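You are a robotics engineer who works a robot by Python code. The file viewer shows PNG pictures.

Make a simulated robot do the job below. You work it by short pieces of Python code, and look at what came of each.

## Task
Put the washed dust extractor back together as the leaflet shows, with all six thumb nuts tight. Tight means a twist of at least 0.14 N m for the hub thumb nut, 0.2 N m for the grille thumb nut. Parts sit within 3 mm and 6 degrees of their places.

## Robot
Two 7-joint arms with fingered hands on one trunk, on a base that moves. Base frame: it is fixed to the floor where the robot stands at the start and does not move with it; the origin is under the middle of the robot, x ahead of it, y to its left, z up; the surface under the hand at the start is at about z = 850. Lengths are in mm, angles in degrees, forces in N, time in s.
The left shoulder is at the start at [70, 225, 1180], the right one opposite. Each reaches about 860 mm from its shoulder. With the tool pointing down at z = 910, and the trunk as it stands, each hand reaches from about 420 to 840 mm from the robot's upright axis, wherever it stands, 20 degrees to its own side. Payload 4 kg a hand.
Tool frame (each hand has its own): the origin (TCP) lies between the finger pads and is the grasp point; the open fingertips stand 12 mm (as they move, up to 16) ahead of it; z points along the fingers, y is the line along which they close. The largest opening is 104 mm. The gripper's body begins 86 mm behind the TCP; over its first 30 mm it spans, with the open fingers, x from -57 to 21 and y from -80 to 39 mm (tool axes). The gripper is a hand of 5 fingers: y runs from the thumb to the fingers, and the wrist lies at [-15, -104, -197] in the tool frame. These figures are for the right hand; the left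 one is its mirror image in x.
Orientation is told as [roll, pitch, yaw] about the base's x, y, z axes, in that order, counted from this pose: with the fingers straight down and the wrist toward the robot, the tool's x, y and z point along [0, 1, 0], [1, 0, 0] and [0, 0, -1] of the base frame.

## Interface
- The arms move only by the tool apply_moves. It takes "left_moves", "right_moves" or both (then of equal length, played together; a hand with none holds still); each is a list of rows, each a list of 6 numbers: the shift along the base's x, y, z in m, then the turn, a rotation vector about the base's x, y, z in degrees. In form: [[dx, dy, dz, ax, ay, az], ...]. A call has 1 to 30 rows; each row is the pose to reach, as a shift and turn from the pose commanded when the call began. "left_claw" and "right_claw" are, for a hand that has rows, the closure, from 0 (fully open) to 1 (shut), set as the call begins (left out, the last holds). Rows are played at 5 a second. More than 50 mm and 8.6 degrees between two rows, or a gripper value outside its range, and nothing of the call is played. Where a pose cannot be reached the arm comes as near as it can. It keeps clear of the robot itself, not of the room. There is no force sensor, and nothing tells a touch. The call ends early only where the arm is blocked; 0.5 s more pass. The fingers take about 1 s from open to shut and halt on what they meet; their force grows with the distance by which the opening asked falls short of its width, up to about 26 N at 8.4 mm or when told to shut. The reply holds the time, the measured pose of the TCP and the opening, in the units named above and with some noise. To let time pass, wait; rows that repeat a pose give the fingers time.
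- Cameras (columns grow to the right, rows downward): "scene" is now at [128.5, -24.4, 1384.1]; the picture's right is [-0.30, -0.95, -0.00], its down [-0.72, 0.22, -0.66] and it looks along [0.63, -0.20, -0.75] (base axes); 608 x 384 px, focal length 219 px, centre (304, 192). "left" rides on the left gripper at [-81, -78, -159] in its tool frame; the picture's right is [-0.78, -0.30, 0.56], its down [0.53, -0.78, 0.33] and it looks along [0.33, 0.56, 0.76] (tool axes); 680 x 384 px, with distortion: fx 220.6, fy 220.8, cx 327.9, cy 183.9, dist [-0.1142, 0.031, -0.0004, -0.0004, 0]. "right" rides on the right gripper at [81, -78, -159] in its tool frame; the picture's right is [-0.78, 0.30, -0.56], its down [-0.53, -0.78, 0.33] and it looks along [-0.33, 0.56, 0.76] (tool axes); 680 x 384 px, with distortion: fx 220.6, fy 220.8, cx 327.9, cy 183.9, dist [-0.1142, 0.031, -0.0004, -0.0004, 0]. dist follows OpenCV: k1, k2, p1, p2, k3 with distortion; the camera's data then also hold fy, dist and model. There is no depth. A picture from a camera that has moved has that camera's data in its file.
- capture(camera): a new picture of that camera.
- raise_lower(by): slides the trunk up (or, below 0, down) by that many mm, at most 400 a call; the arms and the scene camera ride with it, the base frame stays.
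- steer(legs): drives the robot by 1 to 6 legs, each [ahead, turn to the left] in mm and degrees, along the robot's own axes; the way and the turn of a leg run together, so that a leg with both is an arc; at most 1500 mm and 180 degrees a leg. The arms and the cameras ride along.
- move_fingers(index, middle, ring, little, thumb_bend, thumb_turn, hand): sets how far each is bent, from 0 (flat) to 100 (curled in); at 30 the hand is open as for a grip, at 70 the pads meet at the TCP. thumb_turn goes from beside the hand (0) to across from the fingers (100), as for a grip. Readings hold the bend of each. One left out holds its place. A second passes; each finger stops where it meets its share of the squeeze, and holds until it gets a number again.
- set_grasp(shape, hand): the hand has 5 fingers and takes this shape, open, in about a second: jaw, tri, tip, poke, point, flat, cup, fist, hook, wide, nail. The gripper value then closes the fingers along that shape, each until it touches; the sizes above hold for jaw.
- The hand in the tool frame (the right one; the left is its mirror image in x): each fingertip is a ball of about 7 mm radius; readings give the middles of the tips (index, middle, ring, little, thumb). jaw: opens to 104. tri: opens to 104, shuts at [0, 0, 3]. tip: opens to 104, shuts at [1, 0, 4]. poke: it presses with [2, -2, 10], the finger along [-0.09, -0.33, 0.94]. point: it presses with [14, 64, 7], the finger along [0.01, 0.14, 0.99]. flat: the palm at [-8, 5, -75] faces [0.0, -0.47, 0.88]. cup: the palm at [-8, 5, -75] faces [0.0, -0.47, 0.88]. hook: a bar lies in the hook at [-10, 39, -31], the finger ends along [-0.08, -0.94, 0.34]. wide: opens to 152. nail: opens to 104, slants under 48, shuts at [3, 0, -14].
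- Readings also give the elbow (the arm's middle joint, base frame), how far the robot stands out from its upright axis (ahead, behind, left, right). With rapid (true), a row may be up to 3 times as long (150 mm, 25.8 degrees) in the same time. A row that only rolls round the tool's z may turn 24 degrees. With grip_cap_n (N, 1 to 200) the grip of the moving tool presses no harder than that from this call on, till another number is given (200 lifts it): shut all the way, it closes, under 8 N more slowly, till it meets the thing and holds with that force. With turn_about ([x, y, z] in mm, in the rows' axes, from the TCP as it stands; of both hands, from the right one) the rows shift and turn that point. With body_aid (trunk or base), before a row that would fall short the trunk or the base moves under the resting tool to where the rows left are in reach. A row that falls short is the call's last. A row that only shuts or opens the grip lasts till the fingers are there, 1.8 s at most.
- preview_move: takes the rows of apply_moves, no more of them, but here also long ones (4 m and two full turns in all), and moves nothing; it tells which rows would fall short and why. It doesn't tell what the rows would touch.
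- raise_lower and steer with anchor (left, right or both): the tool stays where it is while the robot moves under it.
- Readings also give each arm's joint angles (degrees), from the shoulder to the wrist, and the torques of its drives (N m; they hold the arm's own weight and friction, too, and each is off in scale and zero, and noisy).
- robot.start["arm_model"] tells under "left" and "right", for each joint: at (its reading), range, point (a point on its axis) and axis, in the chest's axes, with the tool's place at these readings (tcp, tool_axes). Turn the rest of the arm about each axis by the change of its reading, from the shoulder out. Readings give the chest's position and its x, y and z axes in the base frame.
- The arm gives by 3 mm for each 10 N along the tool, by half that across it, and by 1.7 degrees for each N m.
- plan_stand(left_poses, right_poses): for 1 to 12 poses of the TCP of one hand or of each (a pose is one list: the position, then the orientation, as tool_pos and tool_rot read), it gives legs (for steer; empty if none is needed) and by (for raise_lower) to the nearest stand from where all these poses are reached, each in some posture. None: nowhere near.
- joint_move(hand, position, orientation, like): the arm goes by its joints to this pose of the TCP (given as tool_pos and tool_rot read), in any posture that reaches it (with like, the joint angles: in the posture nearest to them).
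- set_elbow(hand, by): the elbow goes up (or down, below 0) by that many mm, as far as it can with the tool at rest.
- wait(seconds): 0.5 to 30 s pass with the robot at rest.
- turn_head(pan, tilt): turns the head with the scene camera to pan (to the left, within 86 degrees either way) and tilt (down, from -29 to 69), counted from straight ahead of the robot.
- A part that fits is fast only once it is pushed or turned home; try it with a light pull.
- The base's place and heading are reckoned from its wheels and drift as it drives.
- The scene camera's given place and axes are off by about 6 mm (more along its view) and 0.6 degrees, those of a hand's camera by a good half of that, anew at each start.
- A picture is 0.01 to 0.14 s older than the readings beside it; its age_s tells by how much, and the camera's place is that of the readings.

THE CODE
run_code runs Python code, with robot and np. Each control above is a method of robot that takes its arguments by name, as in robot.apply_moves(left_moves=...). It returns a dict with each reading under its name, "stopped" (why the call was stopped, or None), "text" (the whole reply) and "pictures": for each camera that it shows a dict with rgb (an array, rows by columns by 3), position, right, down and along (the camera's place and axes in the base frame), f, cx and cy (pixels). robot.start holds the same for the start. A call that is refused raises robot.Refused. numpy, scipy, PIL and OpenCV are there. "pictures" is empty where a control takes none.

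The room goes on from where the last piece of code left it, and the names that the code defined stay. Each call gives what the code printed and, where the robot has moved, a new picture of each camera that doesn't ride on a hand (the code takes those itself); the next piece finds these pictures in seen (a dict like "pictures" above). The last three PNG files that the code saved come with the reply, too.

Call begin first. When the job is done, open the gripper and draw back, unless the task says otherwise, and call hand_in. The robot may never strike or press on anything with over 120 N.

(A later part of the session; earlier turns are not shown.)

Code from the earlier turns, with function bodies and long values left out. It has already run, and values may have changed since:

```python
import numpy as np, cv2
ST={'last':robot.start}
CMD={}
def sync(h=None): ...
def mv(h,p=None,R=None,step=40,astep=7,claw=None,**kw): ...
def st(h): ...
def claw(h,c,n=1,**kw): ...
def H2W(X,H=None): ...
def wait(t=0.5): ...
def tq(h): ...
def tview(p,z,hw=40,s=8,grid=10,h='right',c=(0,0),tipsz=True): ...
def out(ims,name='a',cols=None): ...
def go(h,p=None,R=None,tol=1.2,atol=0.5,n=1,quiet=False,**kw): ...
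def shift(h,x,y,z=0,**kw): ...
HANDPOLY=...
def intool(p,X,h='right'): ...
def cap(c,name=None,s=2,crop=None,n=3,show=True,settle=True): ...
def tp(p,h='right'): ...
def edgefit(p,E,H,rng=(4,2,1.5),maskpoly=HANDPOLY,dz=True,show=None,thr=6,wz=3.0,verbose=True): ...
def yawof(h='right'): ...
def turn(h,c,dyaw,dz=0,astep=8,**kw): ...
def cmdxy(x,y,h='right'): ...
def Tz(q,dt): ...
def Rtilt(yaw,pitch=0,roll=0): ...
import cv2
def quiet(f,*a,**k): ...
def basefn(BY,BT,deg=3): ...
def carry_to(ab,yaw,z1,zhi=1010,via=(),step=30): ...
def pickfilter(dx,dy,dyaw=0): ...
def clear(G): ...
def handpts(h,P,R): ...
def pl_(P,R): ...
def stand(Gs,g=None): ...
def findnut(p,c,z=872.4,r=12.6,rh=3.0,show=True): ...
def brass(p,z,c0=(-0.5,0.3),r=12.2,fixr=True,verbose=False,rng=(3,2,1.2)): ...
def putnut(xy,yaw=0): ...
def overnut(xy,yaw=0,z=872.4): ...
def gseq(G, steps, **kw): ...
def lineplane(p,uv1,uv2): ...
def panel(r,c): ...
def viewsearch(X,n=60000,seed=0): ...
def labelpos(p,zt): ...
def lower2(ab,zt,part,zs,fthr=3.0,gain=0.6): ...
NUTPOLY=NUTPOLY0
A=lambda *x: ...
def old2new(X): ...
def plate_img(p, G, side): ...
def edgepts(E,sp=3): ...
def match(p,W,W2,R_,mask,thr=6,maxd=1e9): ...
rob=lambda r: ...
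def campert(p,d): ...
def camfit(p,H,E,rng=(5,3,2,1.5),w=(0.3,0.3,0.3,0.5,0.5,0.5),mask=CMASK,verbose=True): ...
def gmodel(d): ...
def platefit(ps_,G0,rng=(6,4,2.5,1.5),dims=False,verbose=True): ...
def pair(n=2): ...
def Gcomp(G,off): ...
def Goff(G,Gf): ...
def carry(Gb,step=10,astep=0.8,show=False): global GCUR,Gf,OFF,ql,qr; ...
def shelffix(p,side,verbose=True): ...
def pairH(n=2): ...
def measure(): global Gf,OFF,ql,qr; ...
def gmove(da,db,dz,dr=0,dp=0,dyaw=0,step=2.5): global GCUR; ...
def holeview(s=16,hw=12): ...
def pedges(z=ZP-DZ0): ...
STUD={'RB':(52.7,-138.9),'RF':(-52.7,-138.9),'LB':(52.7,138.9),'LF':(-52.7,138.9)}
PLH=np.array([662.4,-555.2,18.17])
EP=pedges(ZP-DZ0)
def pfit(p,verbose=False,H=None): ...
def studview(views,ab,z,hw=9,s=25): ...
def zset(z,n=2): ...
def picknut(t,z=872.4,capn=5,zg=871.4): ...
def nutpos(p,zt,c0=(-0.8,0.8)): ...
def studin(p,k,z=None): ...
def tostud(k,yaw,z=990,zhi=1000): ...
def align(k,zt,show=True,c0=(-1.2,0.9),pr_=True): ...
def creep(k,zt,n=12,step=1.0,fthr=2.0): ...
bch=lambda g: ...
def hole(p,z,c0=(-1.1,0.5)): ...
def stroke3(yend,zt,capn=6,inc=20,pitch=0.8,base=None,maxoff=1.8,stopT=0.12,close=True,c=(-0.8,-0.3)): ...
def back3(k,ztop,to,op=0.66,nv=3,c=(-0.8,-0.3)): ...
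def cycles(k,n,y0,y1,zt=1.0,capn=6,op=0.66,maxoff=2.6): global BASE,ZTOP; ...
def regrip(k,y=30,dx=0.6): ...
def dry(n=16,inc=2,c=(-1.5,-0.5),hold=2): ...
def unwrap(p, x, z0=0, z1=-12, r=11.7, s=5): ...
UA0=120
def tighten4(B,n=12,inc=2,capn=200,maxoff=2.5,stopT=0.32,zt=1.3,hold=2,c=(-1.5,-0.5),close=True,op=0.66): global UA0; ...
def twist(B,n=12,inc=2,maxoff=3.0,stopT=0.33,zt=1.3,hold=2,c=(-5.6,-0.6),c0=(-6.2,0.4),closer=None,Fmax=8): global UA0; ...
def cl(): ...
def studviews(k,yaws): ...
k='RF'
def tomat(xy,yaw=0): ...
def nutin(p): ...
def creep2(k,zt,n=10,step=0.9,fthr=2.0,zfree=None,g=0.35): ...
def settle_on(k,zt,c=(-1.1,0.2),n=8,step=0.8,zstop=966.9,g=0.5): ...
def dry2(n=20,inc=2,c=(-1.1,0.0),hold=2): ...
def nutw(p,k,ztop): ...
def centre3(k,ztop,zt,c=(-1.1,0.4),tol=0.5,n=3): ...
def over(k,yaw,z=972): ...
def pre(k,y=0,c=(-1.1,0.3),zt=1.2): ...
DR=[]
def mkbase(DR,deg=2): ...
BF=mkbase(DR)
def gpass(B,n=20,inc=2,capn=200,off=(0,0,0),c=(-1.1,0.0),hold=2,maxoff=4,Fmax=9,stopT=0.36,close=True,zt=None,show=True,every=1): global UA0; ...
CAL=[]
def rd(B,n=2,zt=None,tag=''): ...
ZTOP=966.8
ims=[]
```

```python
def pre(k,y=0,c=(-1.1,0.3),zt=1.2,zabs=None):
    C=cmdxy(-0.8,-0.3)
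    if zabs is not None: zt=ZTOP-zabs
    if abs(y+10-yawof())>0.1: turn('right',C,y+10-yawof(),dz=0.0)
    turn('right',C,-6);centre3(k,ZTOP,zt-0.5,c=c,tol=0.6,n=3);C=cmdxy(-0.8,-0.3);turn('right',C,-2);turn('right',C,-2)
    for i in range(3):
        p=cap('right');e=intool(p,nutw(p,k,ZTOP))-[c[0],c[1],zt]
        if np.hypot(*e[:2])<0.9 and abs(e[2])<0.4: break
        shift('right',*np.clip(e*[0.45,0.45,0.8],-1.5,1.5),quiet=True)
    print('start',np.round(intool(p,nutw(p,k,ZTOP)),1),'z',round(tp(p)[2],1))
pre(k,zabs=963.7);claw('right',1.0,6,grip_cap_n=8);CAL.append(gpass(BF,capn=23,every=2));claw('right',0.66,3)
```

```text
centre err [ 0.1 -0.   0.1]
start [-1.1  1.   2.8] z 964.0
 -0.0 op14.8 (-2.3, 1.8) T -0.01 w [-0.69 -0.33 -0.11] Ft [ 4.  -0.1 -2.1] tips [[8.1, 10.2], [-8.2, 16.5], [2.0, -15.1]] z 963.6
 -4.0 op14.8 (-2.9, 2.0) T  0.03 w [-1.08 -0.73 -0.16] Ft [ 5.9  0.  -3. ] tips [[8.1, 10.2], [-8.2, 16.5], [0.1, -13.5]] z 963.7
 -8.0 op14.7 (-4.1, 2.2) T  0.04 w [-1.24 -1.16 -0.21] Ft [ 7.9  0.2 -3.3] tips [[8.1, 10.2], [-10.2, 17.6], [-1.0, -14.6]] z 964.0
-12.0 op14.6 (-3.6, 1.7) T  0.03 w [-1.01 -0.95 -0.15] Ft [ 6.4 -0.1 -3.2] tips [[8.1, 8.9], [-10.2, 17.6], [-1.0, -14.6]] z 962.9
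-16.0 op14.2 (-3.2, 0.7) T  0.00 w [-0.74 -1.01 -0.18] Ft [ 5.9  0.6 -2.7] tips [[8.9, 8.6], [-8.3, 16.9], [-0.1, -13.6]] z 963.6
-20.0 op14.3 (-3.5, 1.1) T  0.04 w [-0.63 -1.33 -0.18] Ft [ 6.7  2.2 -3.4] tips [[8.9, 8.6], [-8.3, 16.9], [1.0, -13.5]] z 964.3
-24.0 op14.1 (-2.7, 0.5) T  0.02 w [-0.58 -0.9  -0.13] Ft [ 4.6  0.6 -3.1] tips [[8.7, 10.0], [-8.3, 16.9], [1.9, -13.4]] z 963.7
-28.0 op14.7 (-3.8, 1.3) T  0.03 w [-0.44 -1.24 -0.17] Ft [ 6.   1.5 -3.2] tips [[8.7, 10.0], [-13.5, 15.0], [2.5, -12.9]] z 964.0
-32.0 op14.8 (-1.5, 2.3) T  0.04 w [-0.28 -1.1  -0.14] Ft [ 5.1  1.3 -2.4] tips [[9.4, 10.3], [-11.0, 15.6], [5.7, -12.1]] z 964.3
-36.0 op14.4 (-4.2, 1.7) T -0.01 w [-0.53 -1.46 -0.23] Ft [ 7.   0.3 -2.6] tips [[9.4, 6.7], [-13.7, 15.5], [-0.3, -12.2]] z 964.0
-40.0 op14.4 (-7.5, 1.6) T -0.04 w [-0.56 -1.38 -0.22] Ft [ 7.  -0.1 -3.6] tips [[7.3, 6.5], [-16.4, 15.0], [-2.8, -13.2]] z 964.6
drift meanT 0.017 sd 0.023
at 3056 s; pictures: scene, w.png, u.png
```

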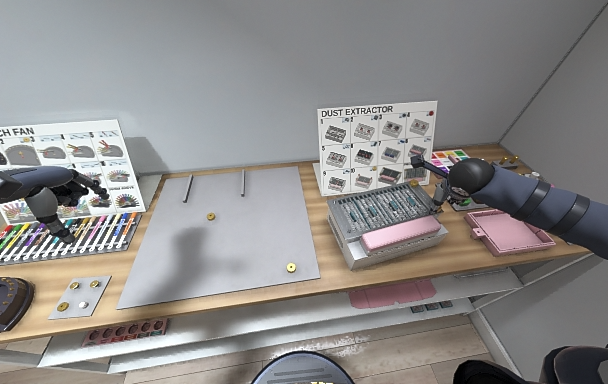

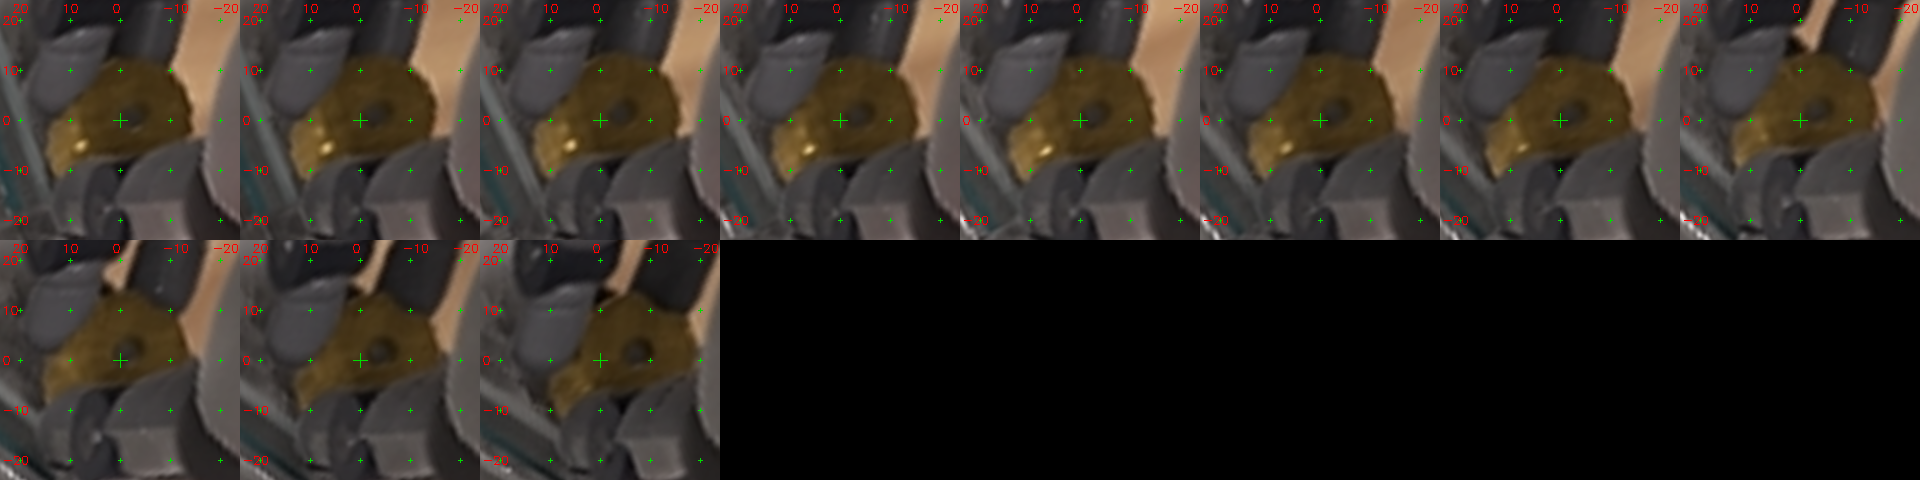

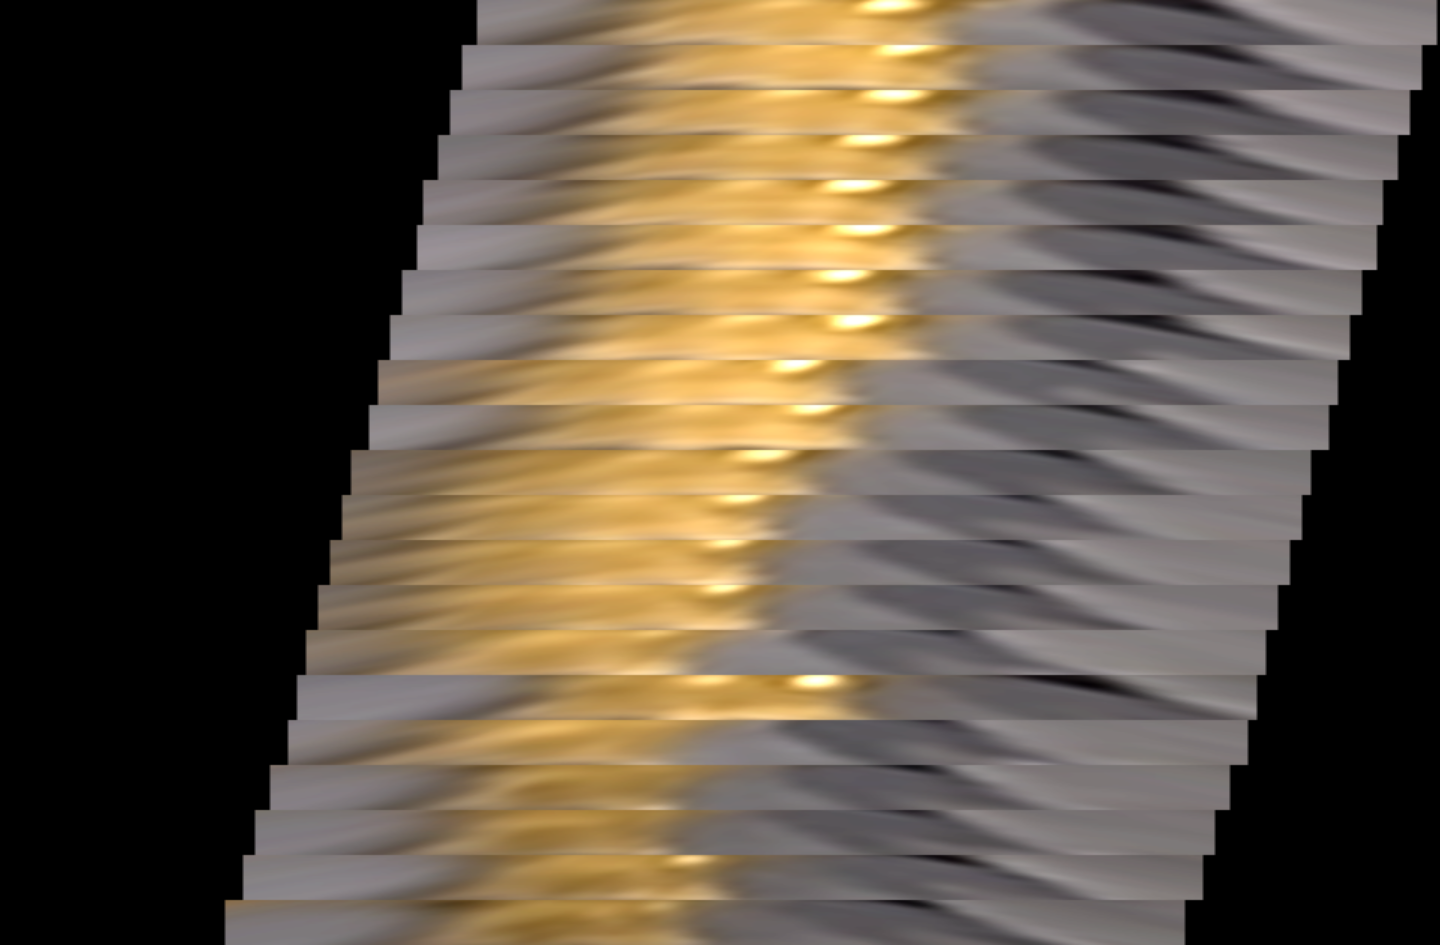

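```python
turn('right',cmdxy(-0.8,-0.3),60-yawof(),dz=1.0);ZTOP=966.6
why=cycles(k,3,60,-100,zt=1.4,maxoff=3.2)
```

```text
hole far from prediction [-5.  -0.5 -0. ]
centre err [-1.3 -0.8  0.2]
(2.3,-3.4) |40 o17 (2.7,-3.9) 0.06 |20 o16 (2.5,-3.0) 0.02 |0 o16 (3.5,-2.7) -0.07 |-20 o16 (2.5,-2.8) 0.00 short
nut top [ -53.28 -135.6   968.42] [0.6, 1.0, 0.6]
at 3074 s; pictures: scene, a.png
```

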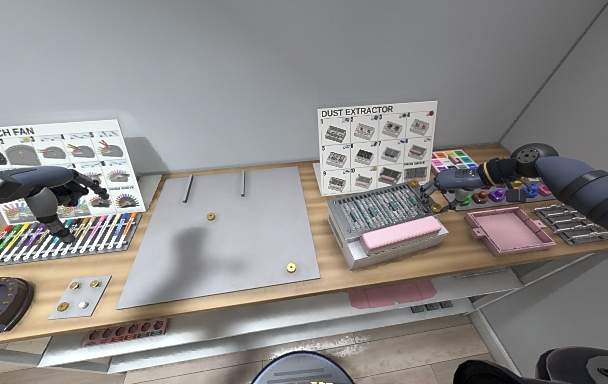

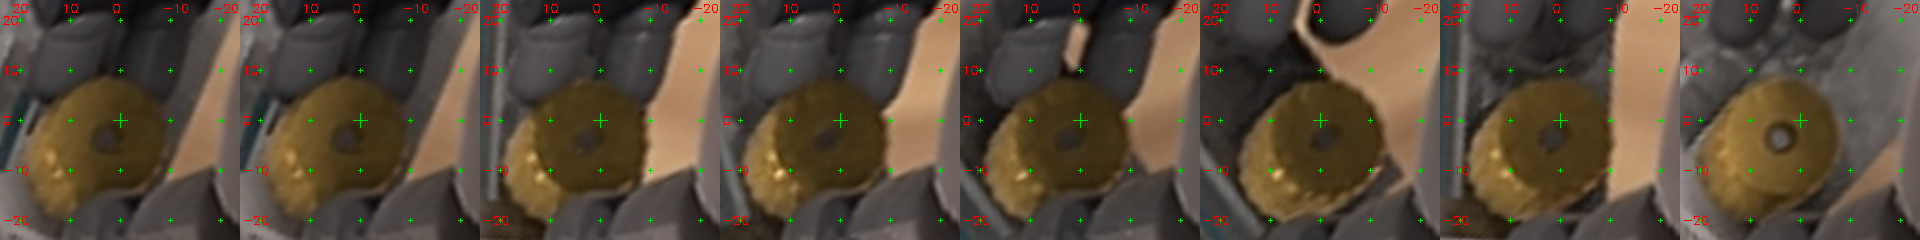

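```python
st('right');print(CMD['right'][0])
sync('right');mv('right',CMD['right'][0]+[0,0,12],Rtilt(60),step=5,quiet=True);wait(0.5)
p=cap('right');Hf=edgefit(p,EP,PLH,rng=(6,4,2,1.5),maskpoly=NUTPOLY,verbose=True,wz=6.0,show='a');print(PLH)
```

```text
right t 3074.4 pos [ 653.6 -701.3  964.5] rot [ 0.  -0.2 60.1] err [-4.102  1.101 -0.578] aerr [ 0.173 -0.1    0.1  ] open 35.6 q [ 48.  79. -55.  90. 113. -60. -56.]
[ 657.702 -702.401  965.078]
fit [661.82, -563.89, 17.03, 1.4] n 113 inl 101 med 0.09
[ 662.4  -555.2    18.17]
at 3076 s; pictures: scene, a.png
```

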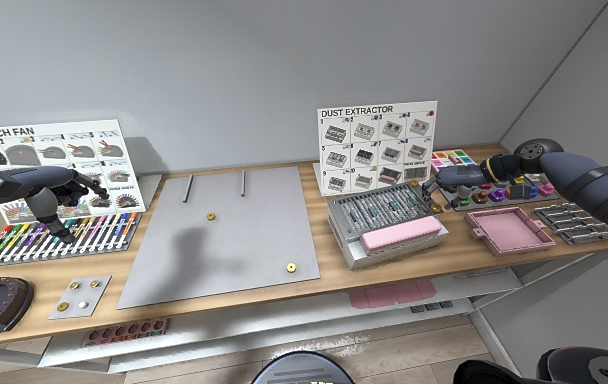

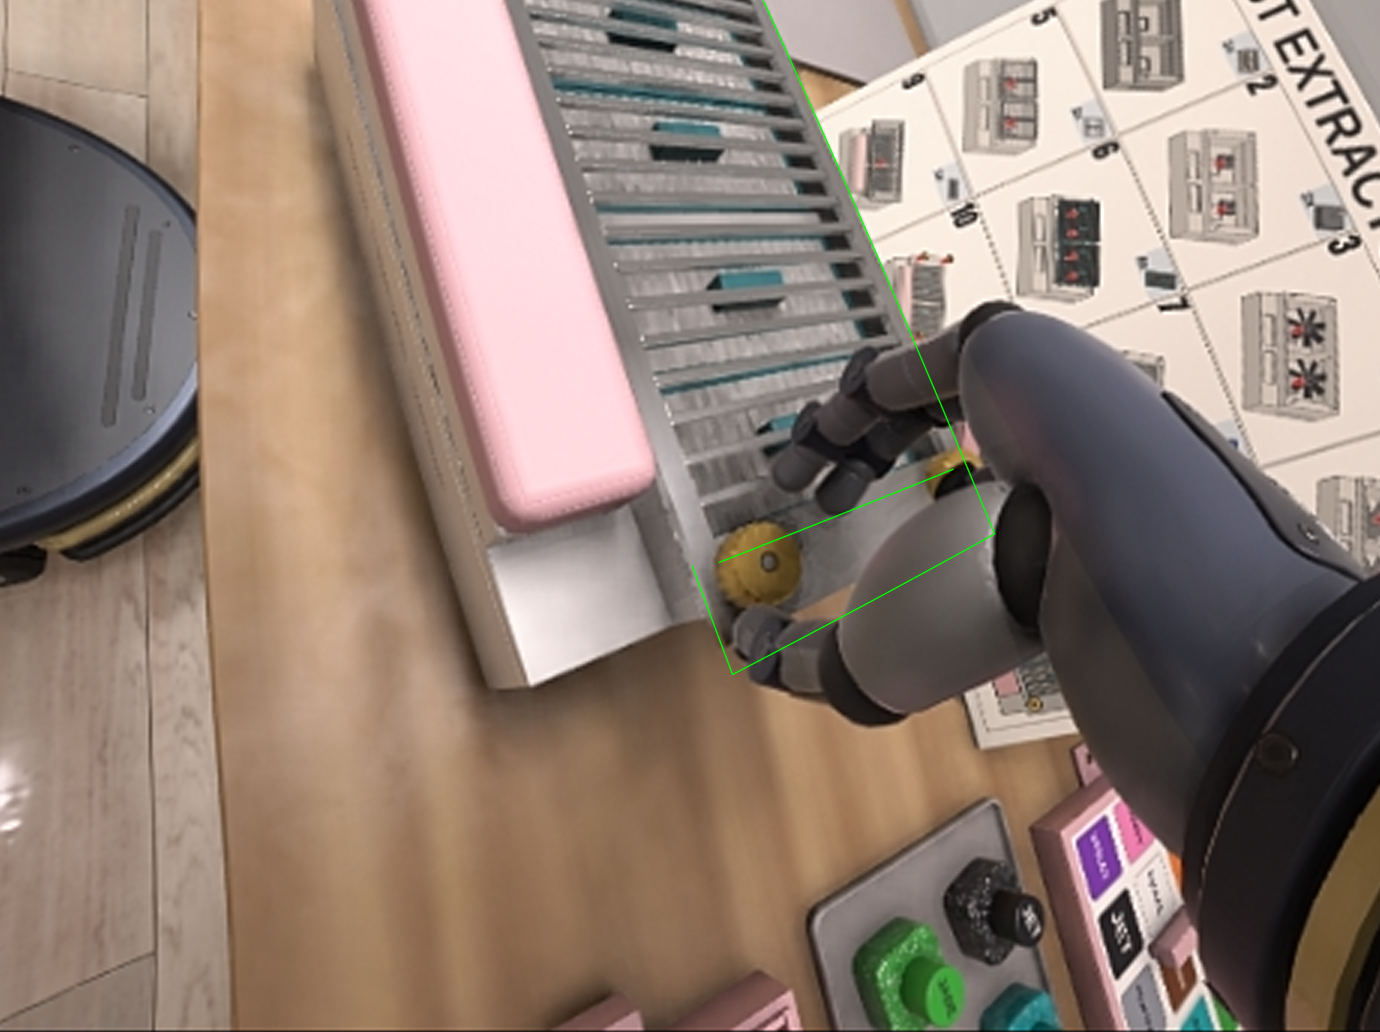

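```python
W=H2W((-20,-150,0),PLH)
mv('right',CMD['right'][0]+[0,0,25],step=10,quiet=True)
VV=[]
for yaw,ab,z in [(0,(-20,-170),1040),(-30,(0,-170),1020)]:
    W=H2W((*ab,0),PLH);go('right',[W[0],W[1],z],Rtilt(yaw),step=20,astep=6,quiet=True);wait(0.5)
    p=cap('right');Hf=edgefit(p,EP,PLH+[-2,0,-0.8],rng=(6,4,2,1.5),maskpoly=HANDPOLY,verbose=True,wz=6.0,show='a' if yaw==0 else 'b');VV.append(Hf)
```

```text
fit [661.92, -555.71, 17.18, 1.39] n 175 inl 168 med 0.12
fit [661.48, -555.49, 17.34, 1.37] n 139 inl 129 med 0.24
at 3085 s; pictures: scene, a.png, b.png
```

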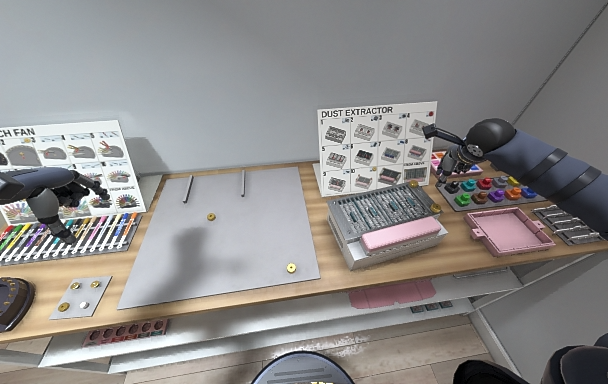

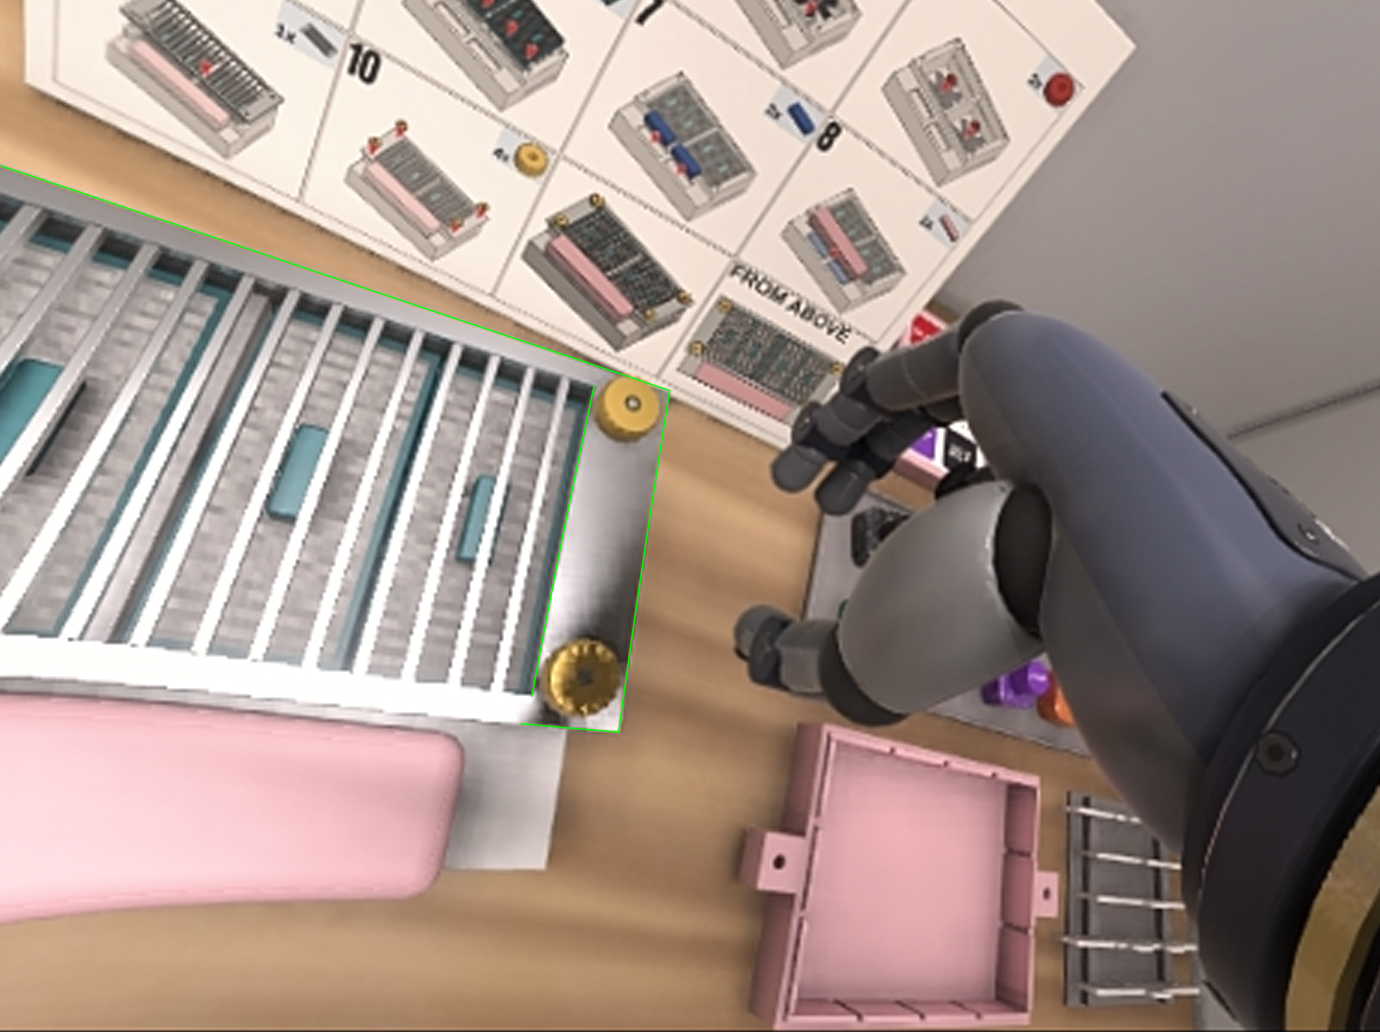

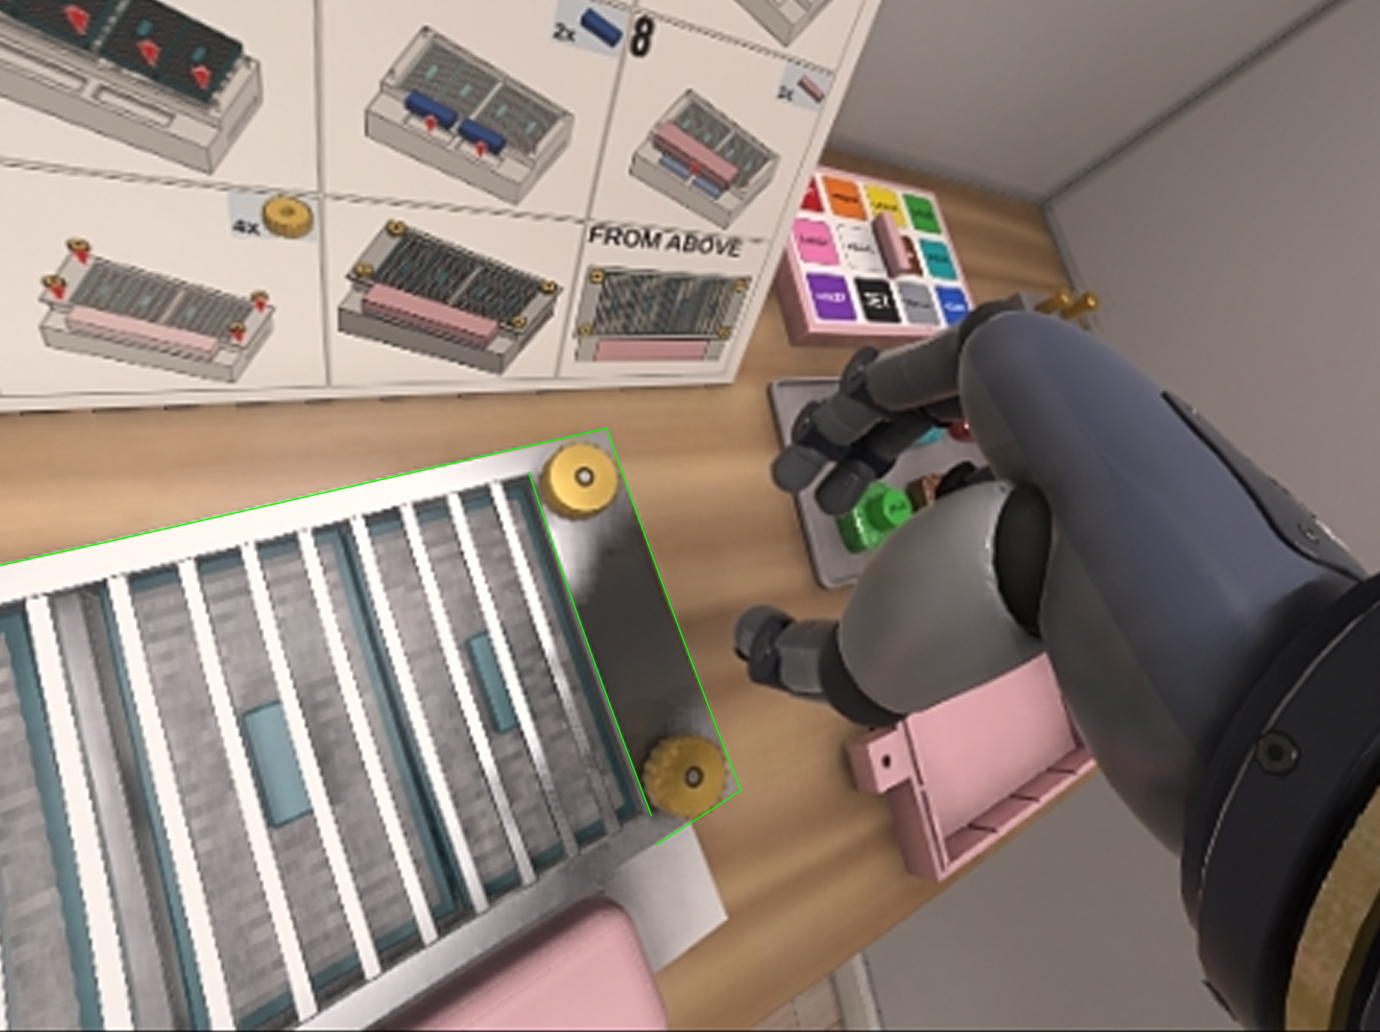

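```python
PLH=np.array([661.7,-555.6,17.2]);ZTOP=966.5
def nutw(p,k,ztop):
    X=H2W((*STUD[k],ztop),PLH);c0=intool(p,X)[:2];x=hole(p,ztop,c0)
    assert np.hypot(*(x-X)[:2])<4.5,('hole far from prediction',np.round(x-X,1))
    return x
p=over(k,60)
why=cycles(k,3,60,-100,zt=1.4,maxoff=3.2)
```

```text
[  2.7  -1.3 -18.1]
centre err [-1.2  0.8 -1.8]
centre err [ 0.1 -0.2  0.3]
(-0.9,0.5) |40 o18 (-1.5,1.0) -0.01 |20 o18 (-0.9,0.5) 0.04 |0 o18 (-1.2,-0.3) -0.02 |-20 o18 (-0.2,0.9) -0.03 |-40 o19 (-0.2,0.8) 0.06 |-60 o18 (-0.2,0.8) -0.07 |-80 o18 (0.0,0.8) -0.10 |-100 o18 (-0.0,0.7) -0.08 None
nut top [ -51.94 -135.89  966.9 ] [1.3, 0.9, 1.4]
centre err [-0.3  0.8 -0.1]
(-1.2,0.6) |40 o18 (-1.1,1.1) -0.06 |20 o19 (-1.0,1.8) 0.01 |0 o19 (-1.3,0.4) 0.03 |-20 o18 (-1.0,0.4) 0.03 |-40 o17 (1.1,0.3) 0.05 |-60 o17 (1.7,-0.0) -0.02 |-80 o18 (2.4,-0.5) 0.03 drift
nut top [ -51.95 -136.46  967.34] [0.9, 1.7, 1.6]
at 3133 s; pictures: scene, a.png
```

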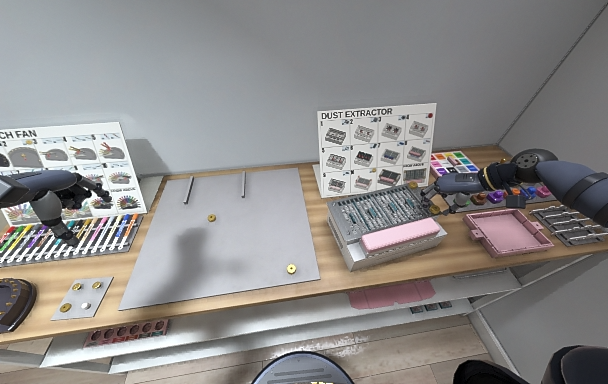

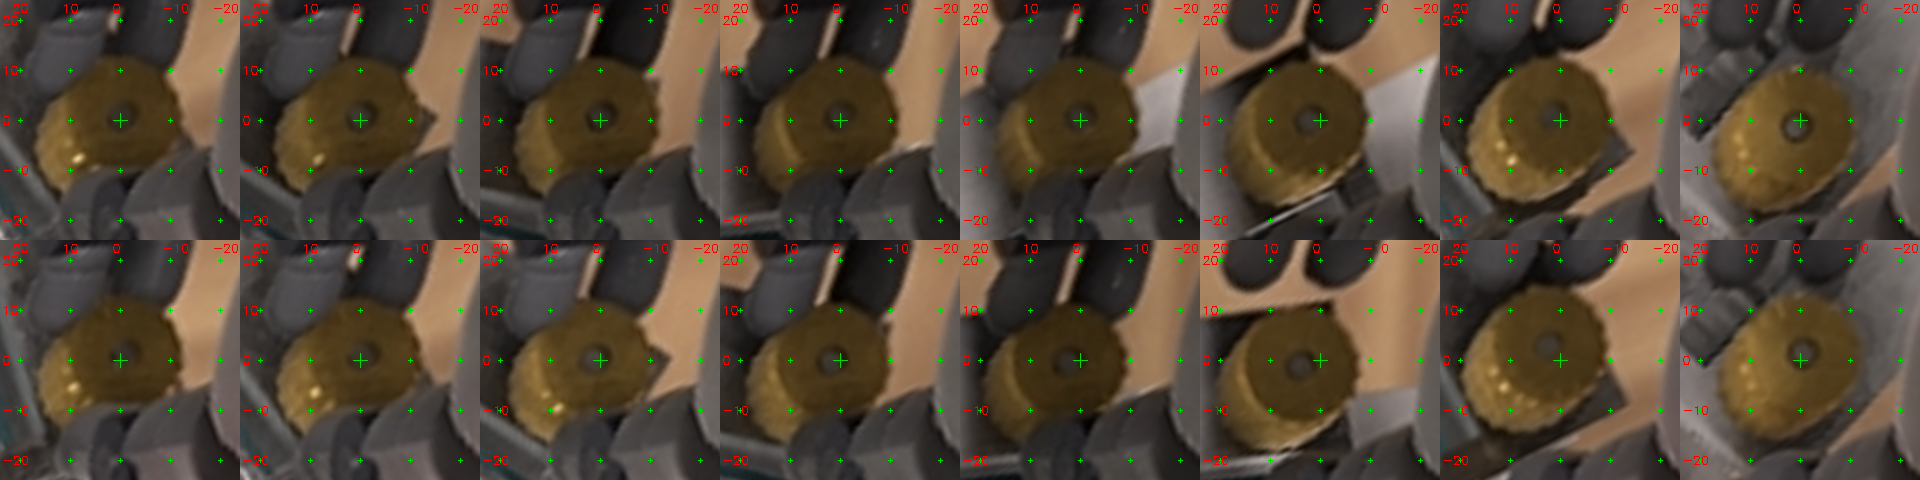

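```python
ZTOP=966.0
sync('right');mv('right',None,Rtilt(60),quiet=True)
pre(k,zabs=963.9,c=(-0.3,0.3));claw('right',1.0,6,grip_cap_n=7);D=gpass(BF,capn=14,every=1,Fmax=6,n=15,c=(-0.5,0));claw('right',0.66,3)
```

```text
centre err [ 1.2  0.7 -0.8]
start [0.8 2.5 1.9] z 964.1
 -0.0 op14.5 (-0.3, 0.9) T  0.06 w [-0.33 -0.2  -0.01] Ft [ 1.6 -0.8  0.2] tips [[9.1, 12.2], [-9.4, 16.7], [0.0, -16.6]] z 963.5
 -2.0 op14.5 (-1.0, 1.1) T  0.02 w [-0.4  -0.33 -0.07] Ft [ 2.4 -0.6  0. ] tips [[9.1, 12.2], [-9.4, 16.7], [0.0, -16.6]] z 964.3
 -4.0 op14.4 (-0.9, 0.9) T  0.05 w [-0.16 -0.23 -0.01] Ft [ 1.  -0.3  0.3] tips [[9.1, 12.2], [-9.4, 16.7], [-0.7, -17.7]] z 963.8
 -6.0 op14.4 (-0.3, 0.7) T  0.04 w [-0.07 -0.13  0.01] Ft [ 0.4 -0.4  0.5] tips [[7.7, 12.5], [-9.4, 16.7], [-0.7, -17.7]] z 963.4
 -8.0 op13.6 (-0.4, 0.6) T  0.04 w [ 0.04 -0.11  0.01] Ft [-0.1 -0.3  0.7] tips [[7.9, 11.3], [-9.4, 16.7], [-0.7, -17.7]] z 963.4
-10.0 op13.9 (-0.3, 0.8) T  0.06 w [ 0.04 -0.03  0.05] Ft [-0.4 -0.2  0.9] tips [[7.9, 11.3], [-9.4, 16.7], [0.3, -16.7]] z 963.2
-12.0 op13.9 (-0.4, 0.6) T  0.02 w [ 0.38 -0.12  0.  ] Ft [-0.9  1.7  1. ] tips [[7.8, 12.3], [-9.4, 16.7], [0.3, -16.7]] z 963.4
-14.0 op13.9 (-0.2, 0.2) T  0.04 w [ 0.25 -0.08  0.02] Ft [-0.6  0.7  1.1] tips [[7.8, 12.3], [-9.4, 16.7], [0.3, -16.7]] z 962.9
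-16.0 op13.9 (-0.5, 0.4) T  0.05 w [ 0.4  -0.25 -0.  ] Ft [-0.3  2.   1. ] tips [[9.3, 12.6], [-8.2, 16.6], [-0.4, -15.5]] z 963.3
-18.0 op14.0 (-0.7, 0.1) T  0.02 w [ 0.54 -0.23 -0.02] Ft [-0.5  2.9  0.7] tips [[9.3, 12.6], [-9.6, 16.2], [1.0, -15.5]] z 963.8
-20.0 op15.0 (-0.5,-0.2) T  0.05 w [ 0.44 -0.36 -0.03] Ft [0.1 2.7 0.9] tips [[9.3, 12.6], [-9.6, 16.2], [1.0, -15.5]] z 963.1
-22.0 op14.8 (-0.1, 0.2) T  0.01 w [ 0.31 -0.23 -0.04] Ft [0.3 1.2 1.1] tips [[9.0, 10.4], [-9.1, 14.7], [-0.1, -16.9]] z 962.9
-24.0 op14.8 (-0.6,-0.5) T  0.01 w [ 0.38 -0.36 -0.07] Ft [0.7 2.2 0.9] tips [[9.4, 11.6], [-8.8, 15.3], [-0.1, -16.9]] z 962.9
-26.0 op14.8 (-0.2,-0.3) T  0.03 w [ 0.42 -0.42 -0.06] Ft [0.9 2.7 0.6] tips [[9.4, 11.6], [-8.8, 15.3], [-0.1, -16.9]] z 962.7
-28.0 op14.8 (-0.5, 0.0) T  0.03 w [ 0.33 -0.36 -0.05] Ft [ 1.   2.9 -1. ] tips [[9.4, 11.6], [-8.8, 15.3], [-0.3, -16.4]] z 963.3
-30.0 op14.8 (-0.3,-0.2) T  0.04 w [ 0.49 -0.42 -0.06] Ft [1.2 2.9 0.3] tips [[9.4, 11.6], [-8.8, 15.3], [-0.3, -16.4]] z 962.8
None meanT 0.033 sd 0.014
at 3163 s; pictures: scene, w.png, u.png
```

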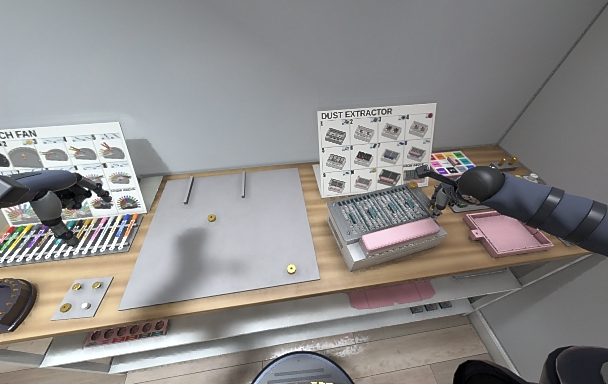

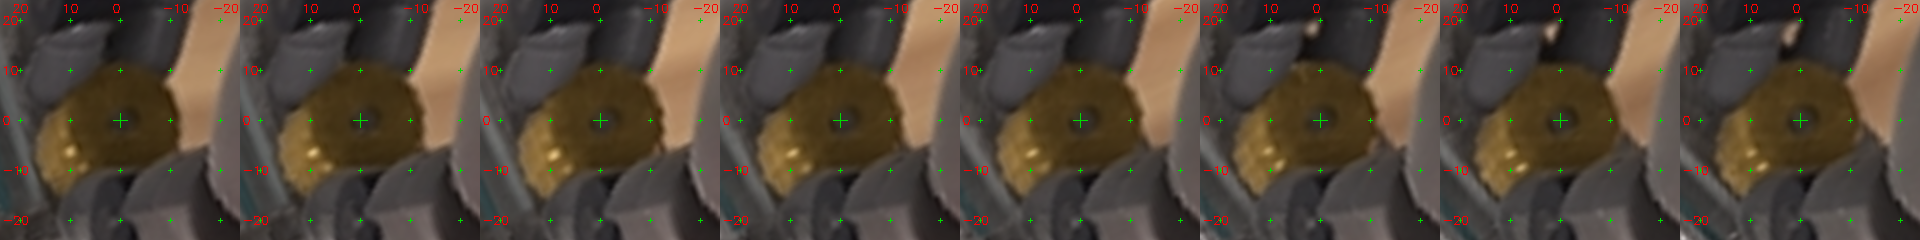

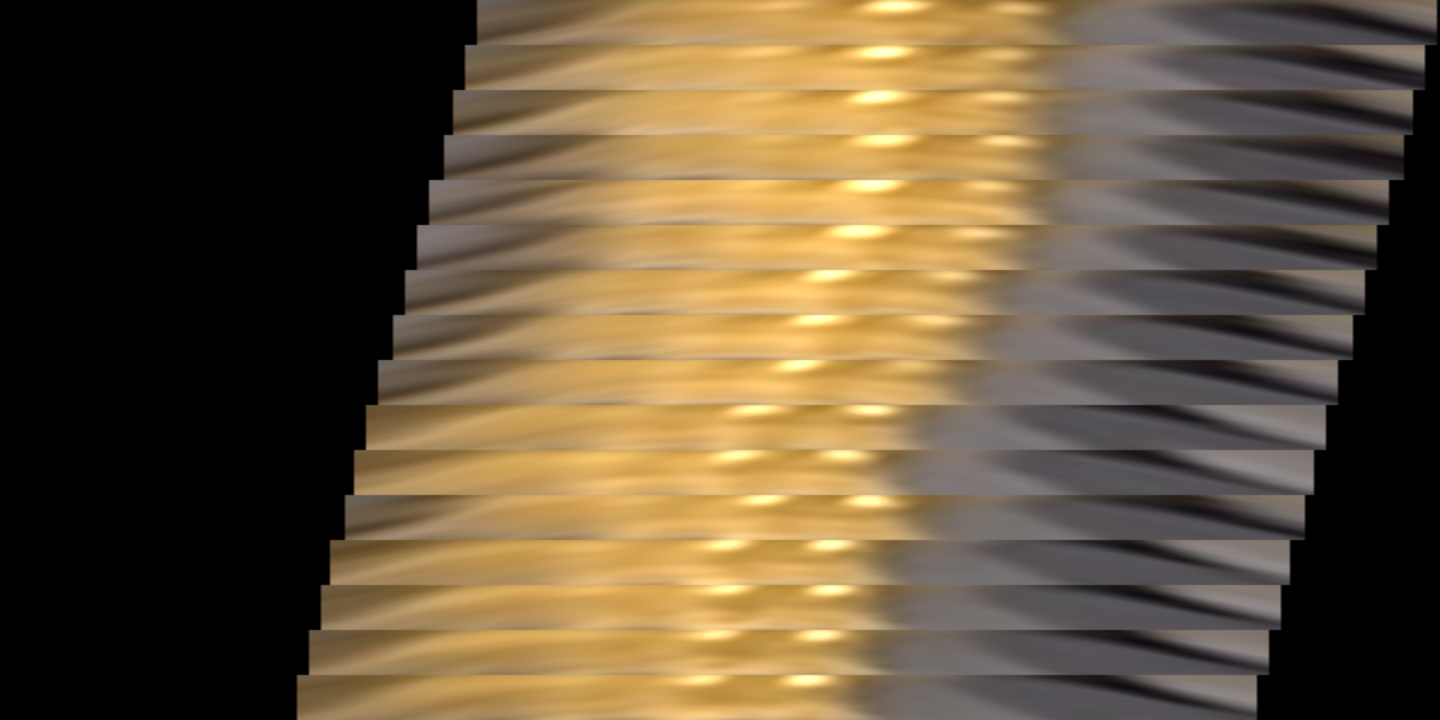

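```python
ZTOP=965.9
pre(k,y=25,zabs=964.6,c=(-0.6,0.3));DW=[dry2(n=23,inc=5,c=(-0.6,0))]
BW=mkbase(DW,deg=4)
pre(k,y=25,zabs=963.9,c=(-0.4,0.3));claw('right',1.0,6,grip_cap_n=7);D=gpass(BW,capn=14,inc=5,Fmax=6,n=23,c=(-0.5,0),stopT=0.14)
```

```text
centre err [0.6 0.3 1.1]
start [-0.9 -0.5  1.3] z 964.6
centre err [-1.5 -0.2 -1. ]
start [-0.9  0.6  1.7] z 964.2
 25.0 op13.6 (-0.6, 0.3) T  0.08 w [-0.31  0.21  0.02] Ft [ 1.8 -1.3 -0.3] tips [[7.9, 12.6], [-8.7, 15.5], [-0.1, -16.8]] z 963.2
 20.0 op14.9 (-0.6,-0.1) T -0.00 w [-0.28  0.67 -0.  ] Ft [ 1.8 -2.8 -1.8] tips [[8.5, 12.1], [-9.4, 14.4], [0.4, -16.7]] z 963.0
 15.0 op15.0 (-0.6, 0.5) T  0.07 w [-0.37  0.65  0.06] Ft [ 1.6 -2.9 -2.2] tips [[8.5, 12.4], [-9.4, 14.4], [0.4, -16.7]] z 963.4
 10.0 op15.0 (-0.9, 0.2) T  0.04 w [-0.21  0.38  0.04] Ft [ 0.7 -1.4 -2.2] tips [[8.5, 12.4], [-9.7, 15.5], [0.4, -16.7]] z 963.7
  5.0 op15.0 (-1.3,-0.2) T  0.07 w [-0.57  0.25  0.02] Ft [ 2.4 -2.4 -1.8] tips [[9.1, 12.0], [-9.7, 15.5], [0.4, -16.7]] z 963.9
  0.0 op15.4 (-1.0,-1.0) T  0.05 w [-0.53  0.35  0.05] Ft [ 1.3 -2.3 -2.8] tips [[9.1, 12.9], [-9.7, 15.5], [0.4, -16.7]] z 963.2
 -5.0 op15.4 (-0.5,-0.6) T  0.03 w [-0.4   0.19  0.03] Ft [ 0.9 -1.  -2.9] tips [[9.1, 12.9], [-9.7, 15.5], [0.4, -16.7]] z 962.6
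-10.0 op15.4 (-0.7,-1.2) T  0.04 w [-0.33 -0.07  0.01] Ft [ 1.1 -0.7 -1.3] tips [[9.1, 12.9], [-9.7, 15.5], [0.4, -16.7]] z 962.4
-15.0 op15.4 (-0.7,-0.8) T  0.02 w [-0.32 -0.4  -0.05] Ft [ 2.5  1.2 -2.5] tips [[8.3, 11.7], [-7.9, 16.4], [0.4, -16.7]] z 962.8
-20.0 op15.3 (-0.3,-0.0) T  0.06 w [-0.34 -0.65 -0.06] Ft [ 3.2  1.2 -2.5] tips [[8.3, 11.7], [-7.9, 16.4], [0.4, -16.7]] z 962.8
-25.0 op15.4 (-0.3, 0.2) T  0.04 w [-0.18 -0.55 -0.05] Ft [ 2.6  1.6 -2.7] tips [[8.3, 11.7], [-7.9, 16.4], [0.4, -16.7]] z 962.9
-30.0 op15.4 (-0.2, 0.4) T  0.03 w [ 0.23 -0.87 -0.13] Ft [ 3.7  3.9 -3.2] tips [[8.9, 12.8], [-7.9, 16.4], [0.9, -15.6]] z 962.8
-35.0 op14.8 (-0.4, 0.6) T  0.05 w [ 0.02 -0.88 -0.1 ] Ft [ 4.1  3.5 -4.7] tips [[8.8, 12.8], [-8.7, 16.0], [0.9, -15.6]] z 963.1
-40.0 op14.9 (-0.5, 0.6) T  0.03 w [ 0.   -0.86 -0.11] Ft [ 4.1  3.  -4.4] tips [[8.8, 12.8], [-8.7, 16.0], [0.2, -15.1]] z 962.7
-45.0 op15.2 (-1.4, 1.0) T  0.04 w [ 0.08 -0.63 -0.07] Ft [ 3.   1.9 -3. ] tips [[8.8, 12.8], [-8.7, 16.0], [0.2, -15.1]] z 963.6
-50.0 op15.2 (-0.9, 0.8) T  0.04 w [ 0.32 -0.94 -0.13] Ft [ 4.4  2.7 -2.7] tips [[8.8, 12.8], [-8.7, 16.0], [0.2, -15.1]] z 963.0
-55.0 op15.2 (-1.0, 0.9) T  0.02 w [ 0.24 -0.87 -0.12] Ft [ 4.3  2.2 -2.9] tips [[8.8, 12.8], [-8.7, 16.0], [0.2, -15.1]] z 963.5
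-60.0 op14.8 (-1.0, 1.0) T  0.03 w [ 0.4  -0.79 -0.11] Ft [ 4.1  2.7 -3.1] tips [[8.8, 12.8], [-8.2, 15.8], [0.2, -15.1]] z 963.9
-65.0 op14.7 (-1.2, 1.0) T  0.03 w [ 0.33 -0.77 -0.1 ] Ft [ 4.   3.  -4.5] tips [[8.8, 12.8], [-8.2, 15.8], [-1.2, -15.1]] z 963.8
-70.0 op14.4 (-1.3, 0.7) T  0.03 w [ 0.48 -0.59 -0.08] Ft [ 3.7  2.5 -2.2] tips [[8.8, 12.8], [-8.2, 15.8], [0.0, -16.5]] z 964.0
-75.0 op14.4 (-0.9, 0.7) T  0.04 w [ 0.74 -0.87 -0.14] Ft [ 5.3  3.2 -2.4] tips [[8.8, 12.8], [-8.2, 15.8], [0.0, -16.5]] z 963.6
side meanT 0.037 sd 0.016
at 3235 s; pictures: scene, w.png, u.png
```

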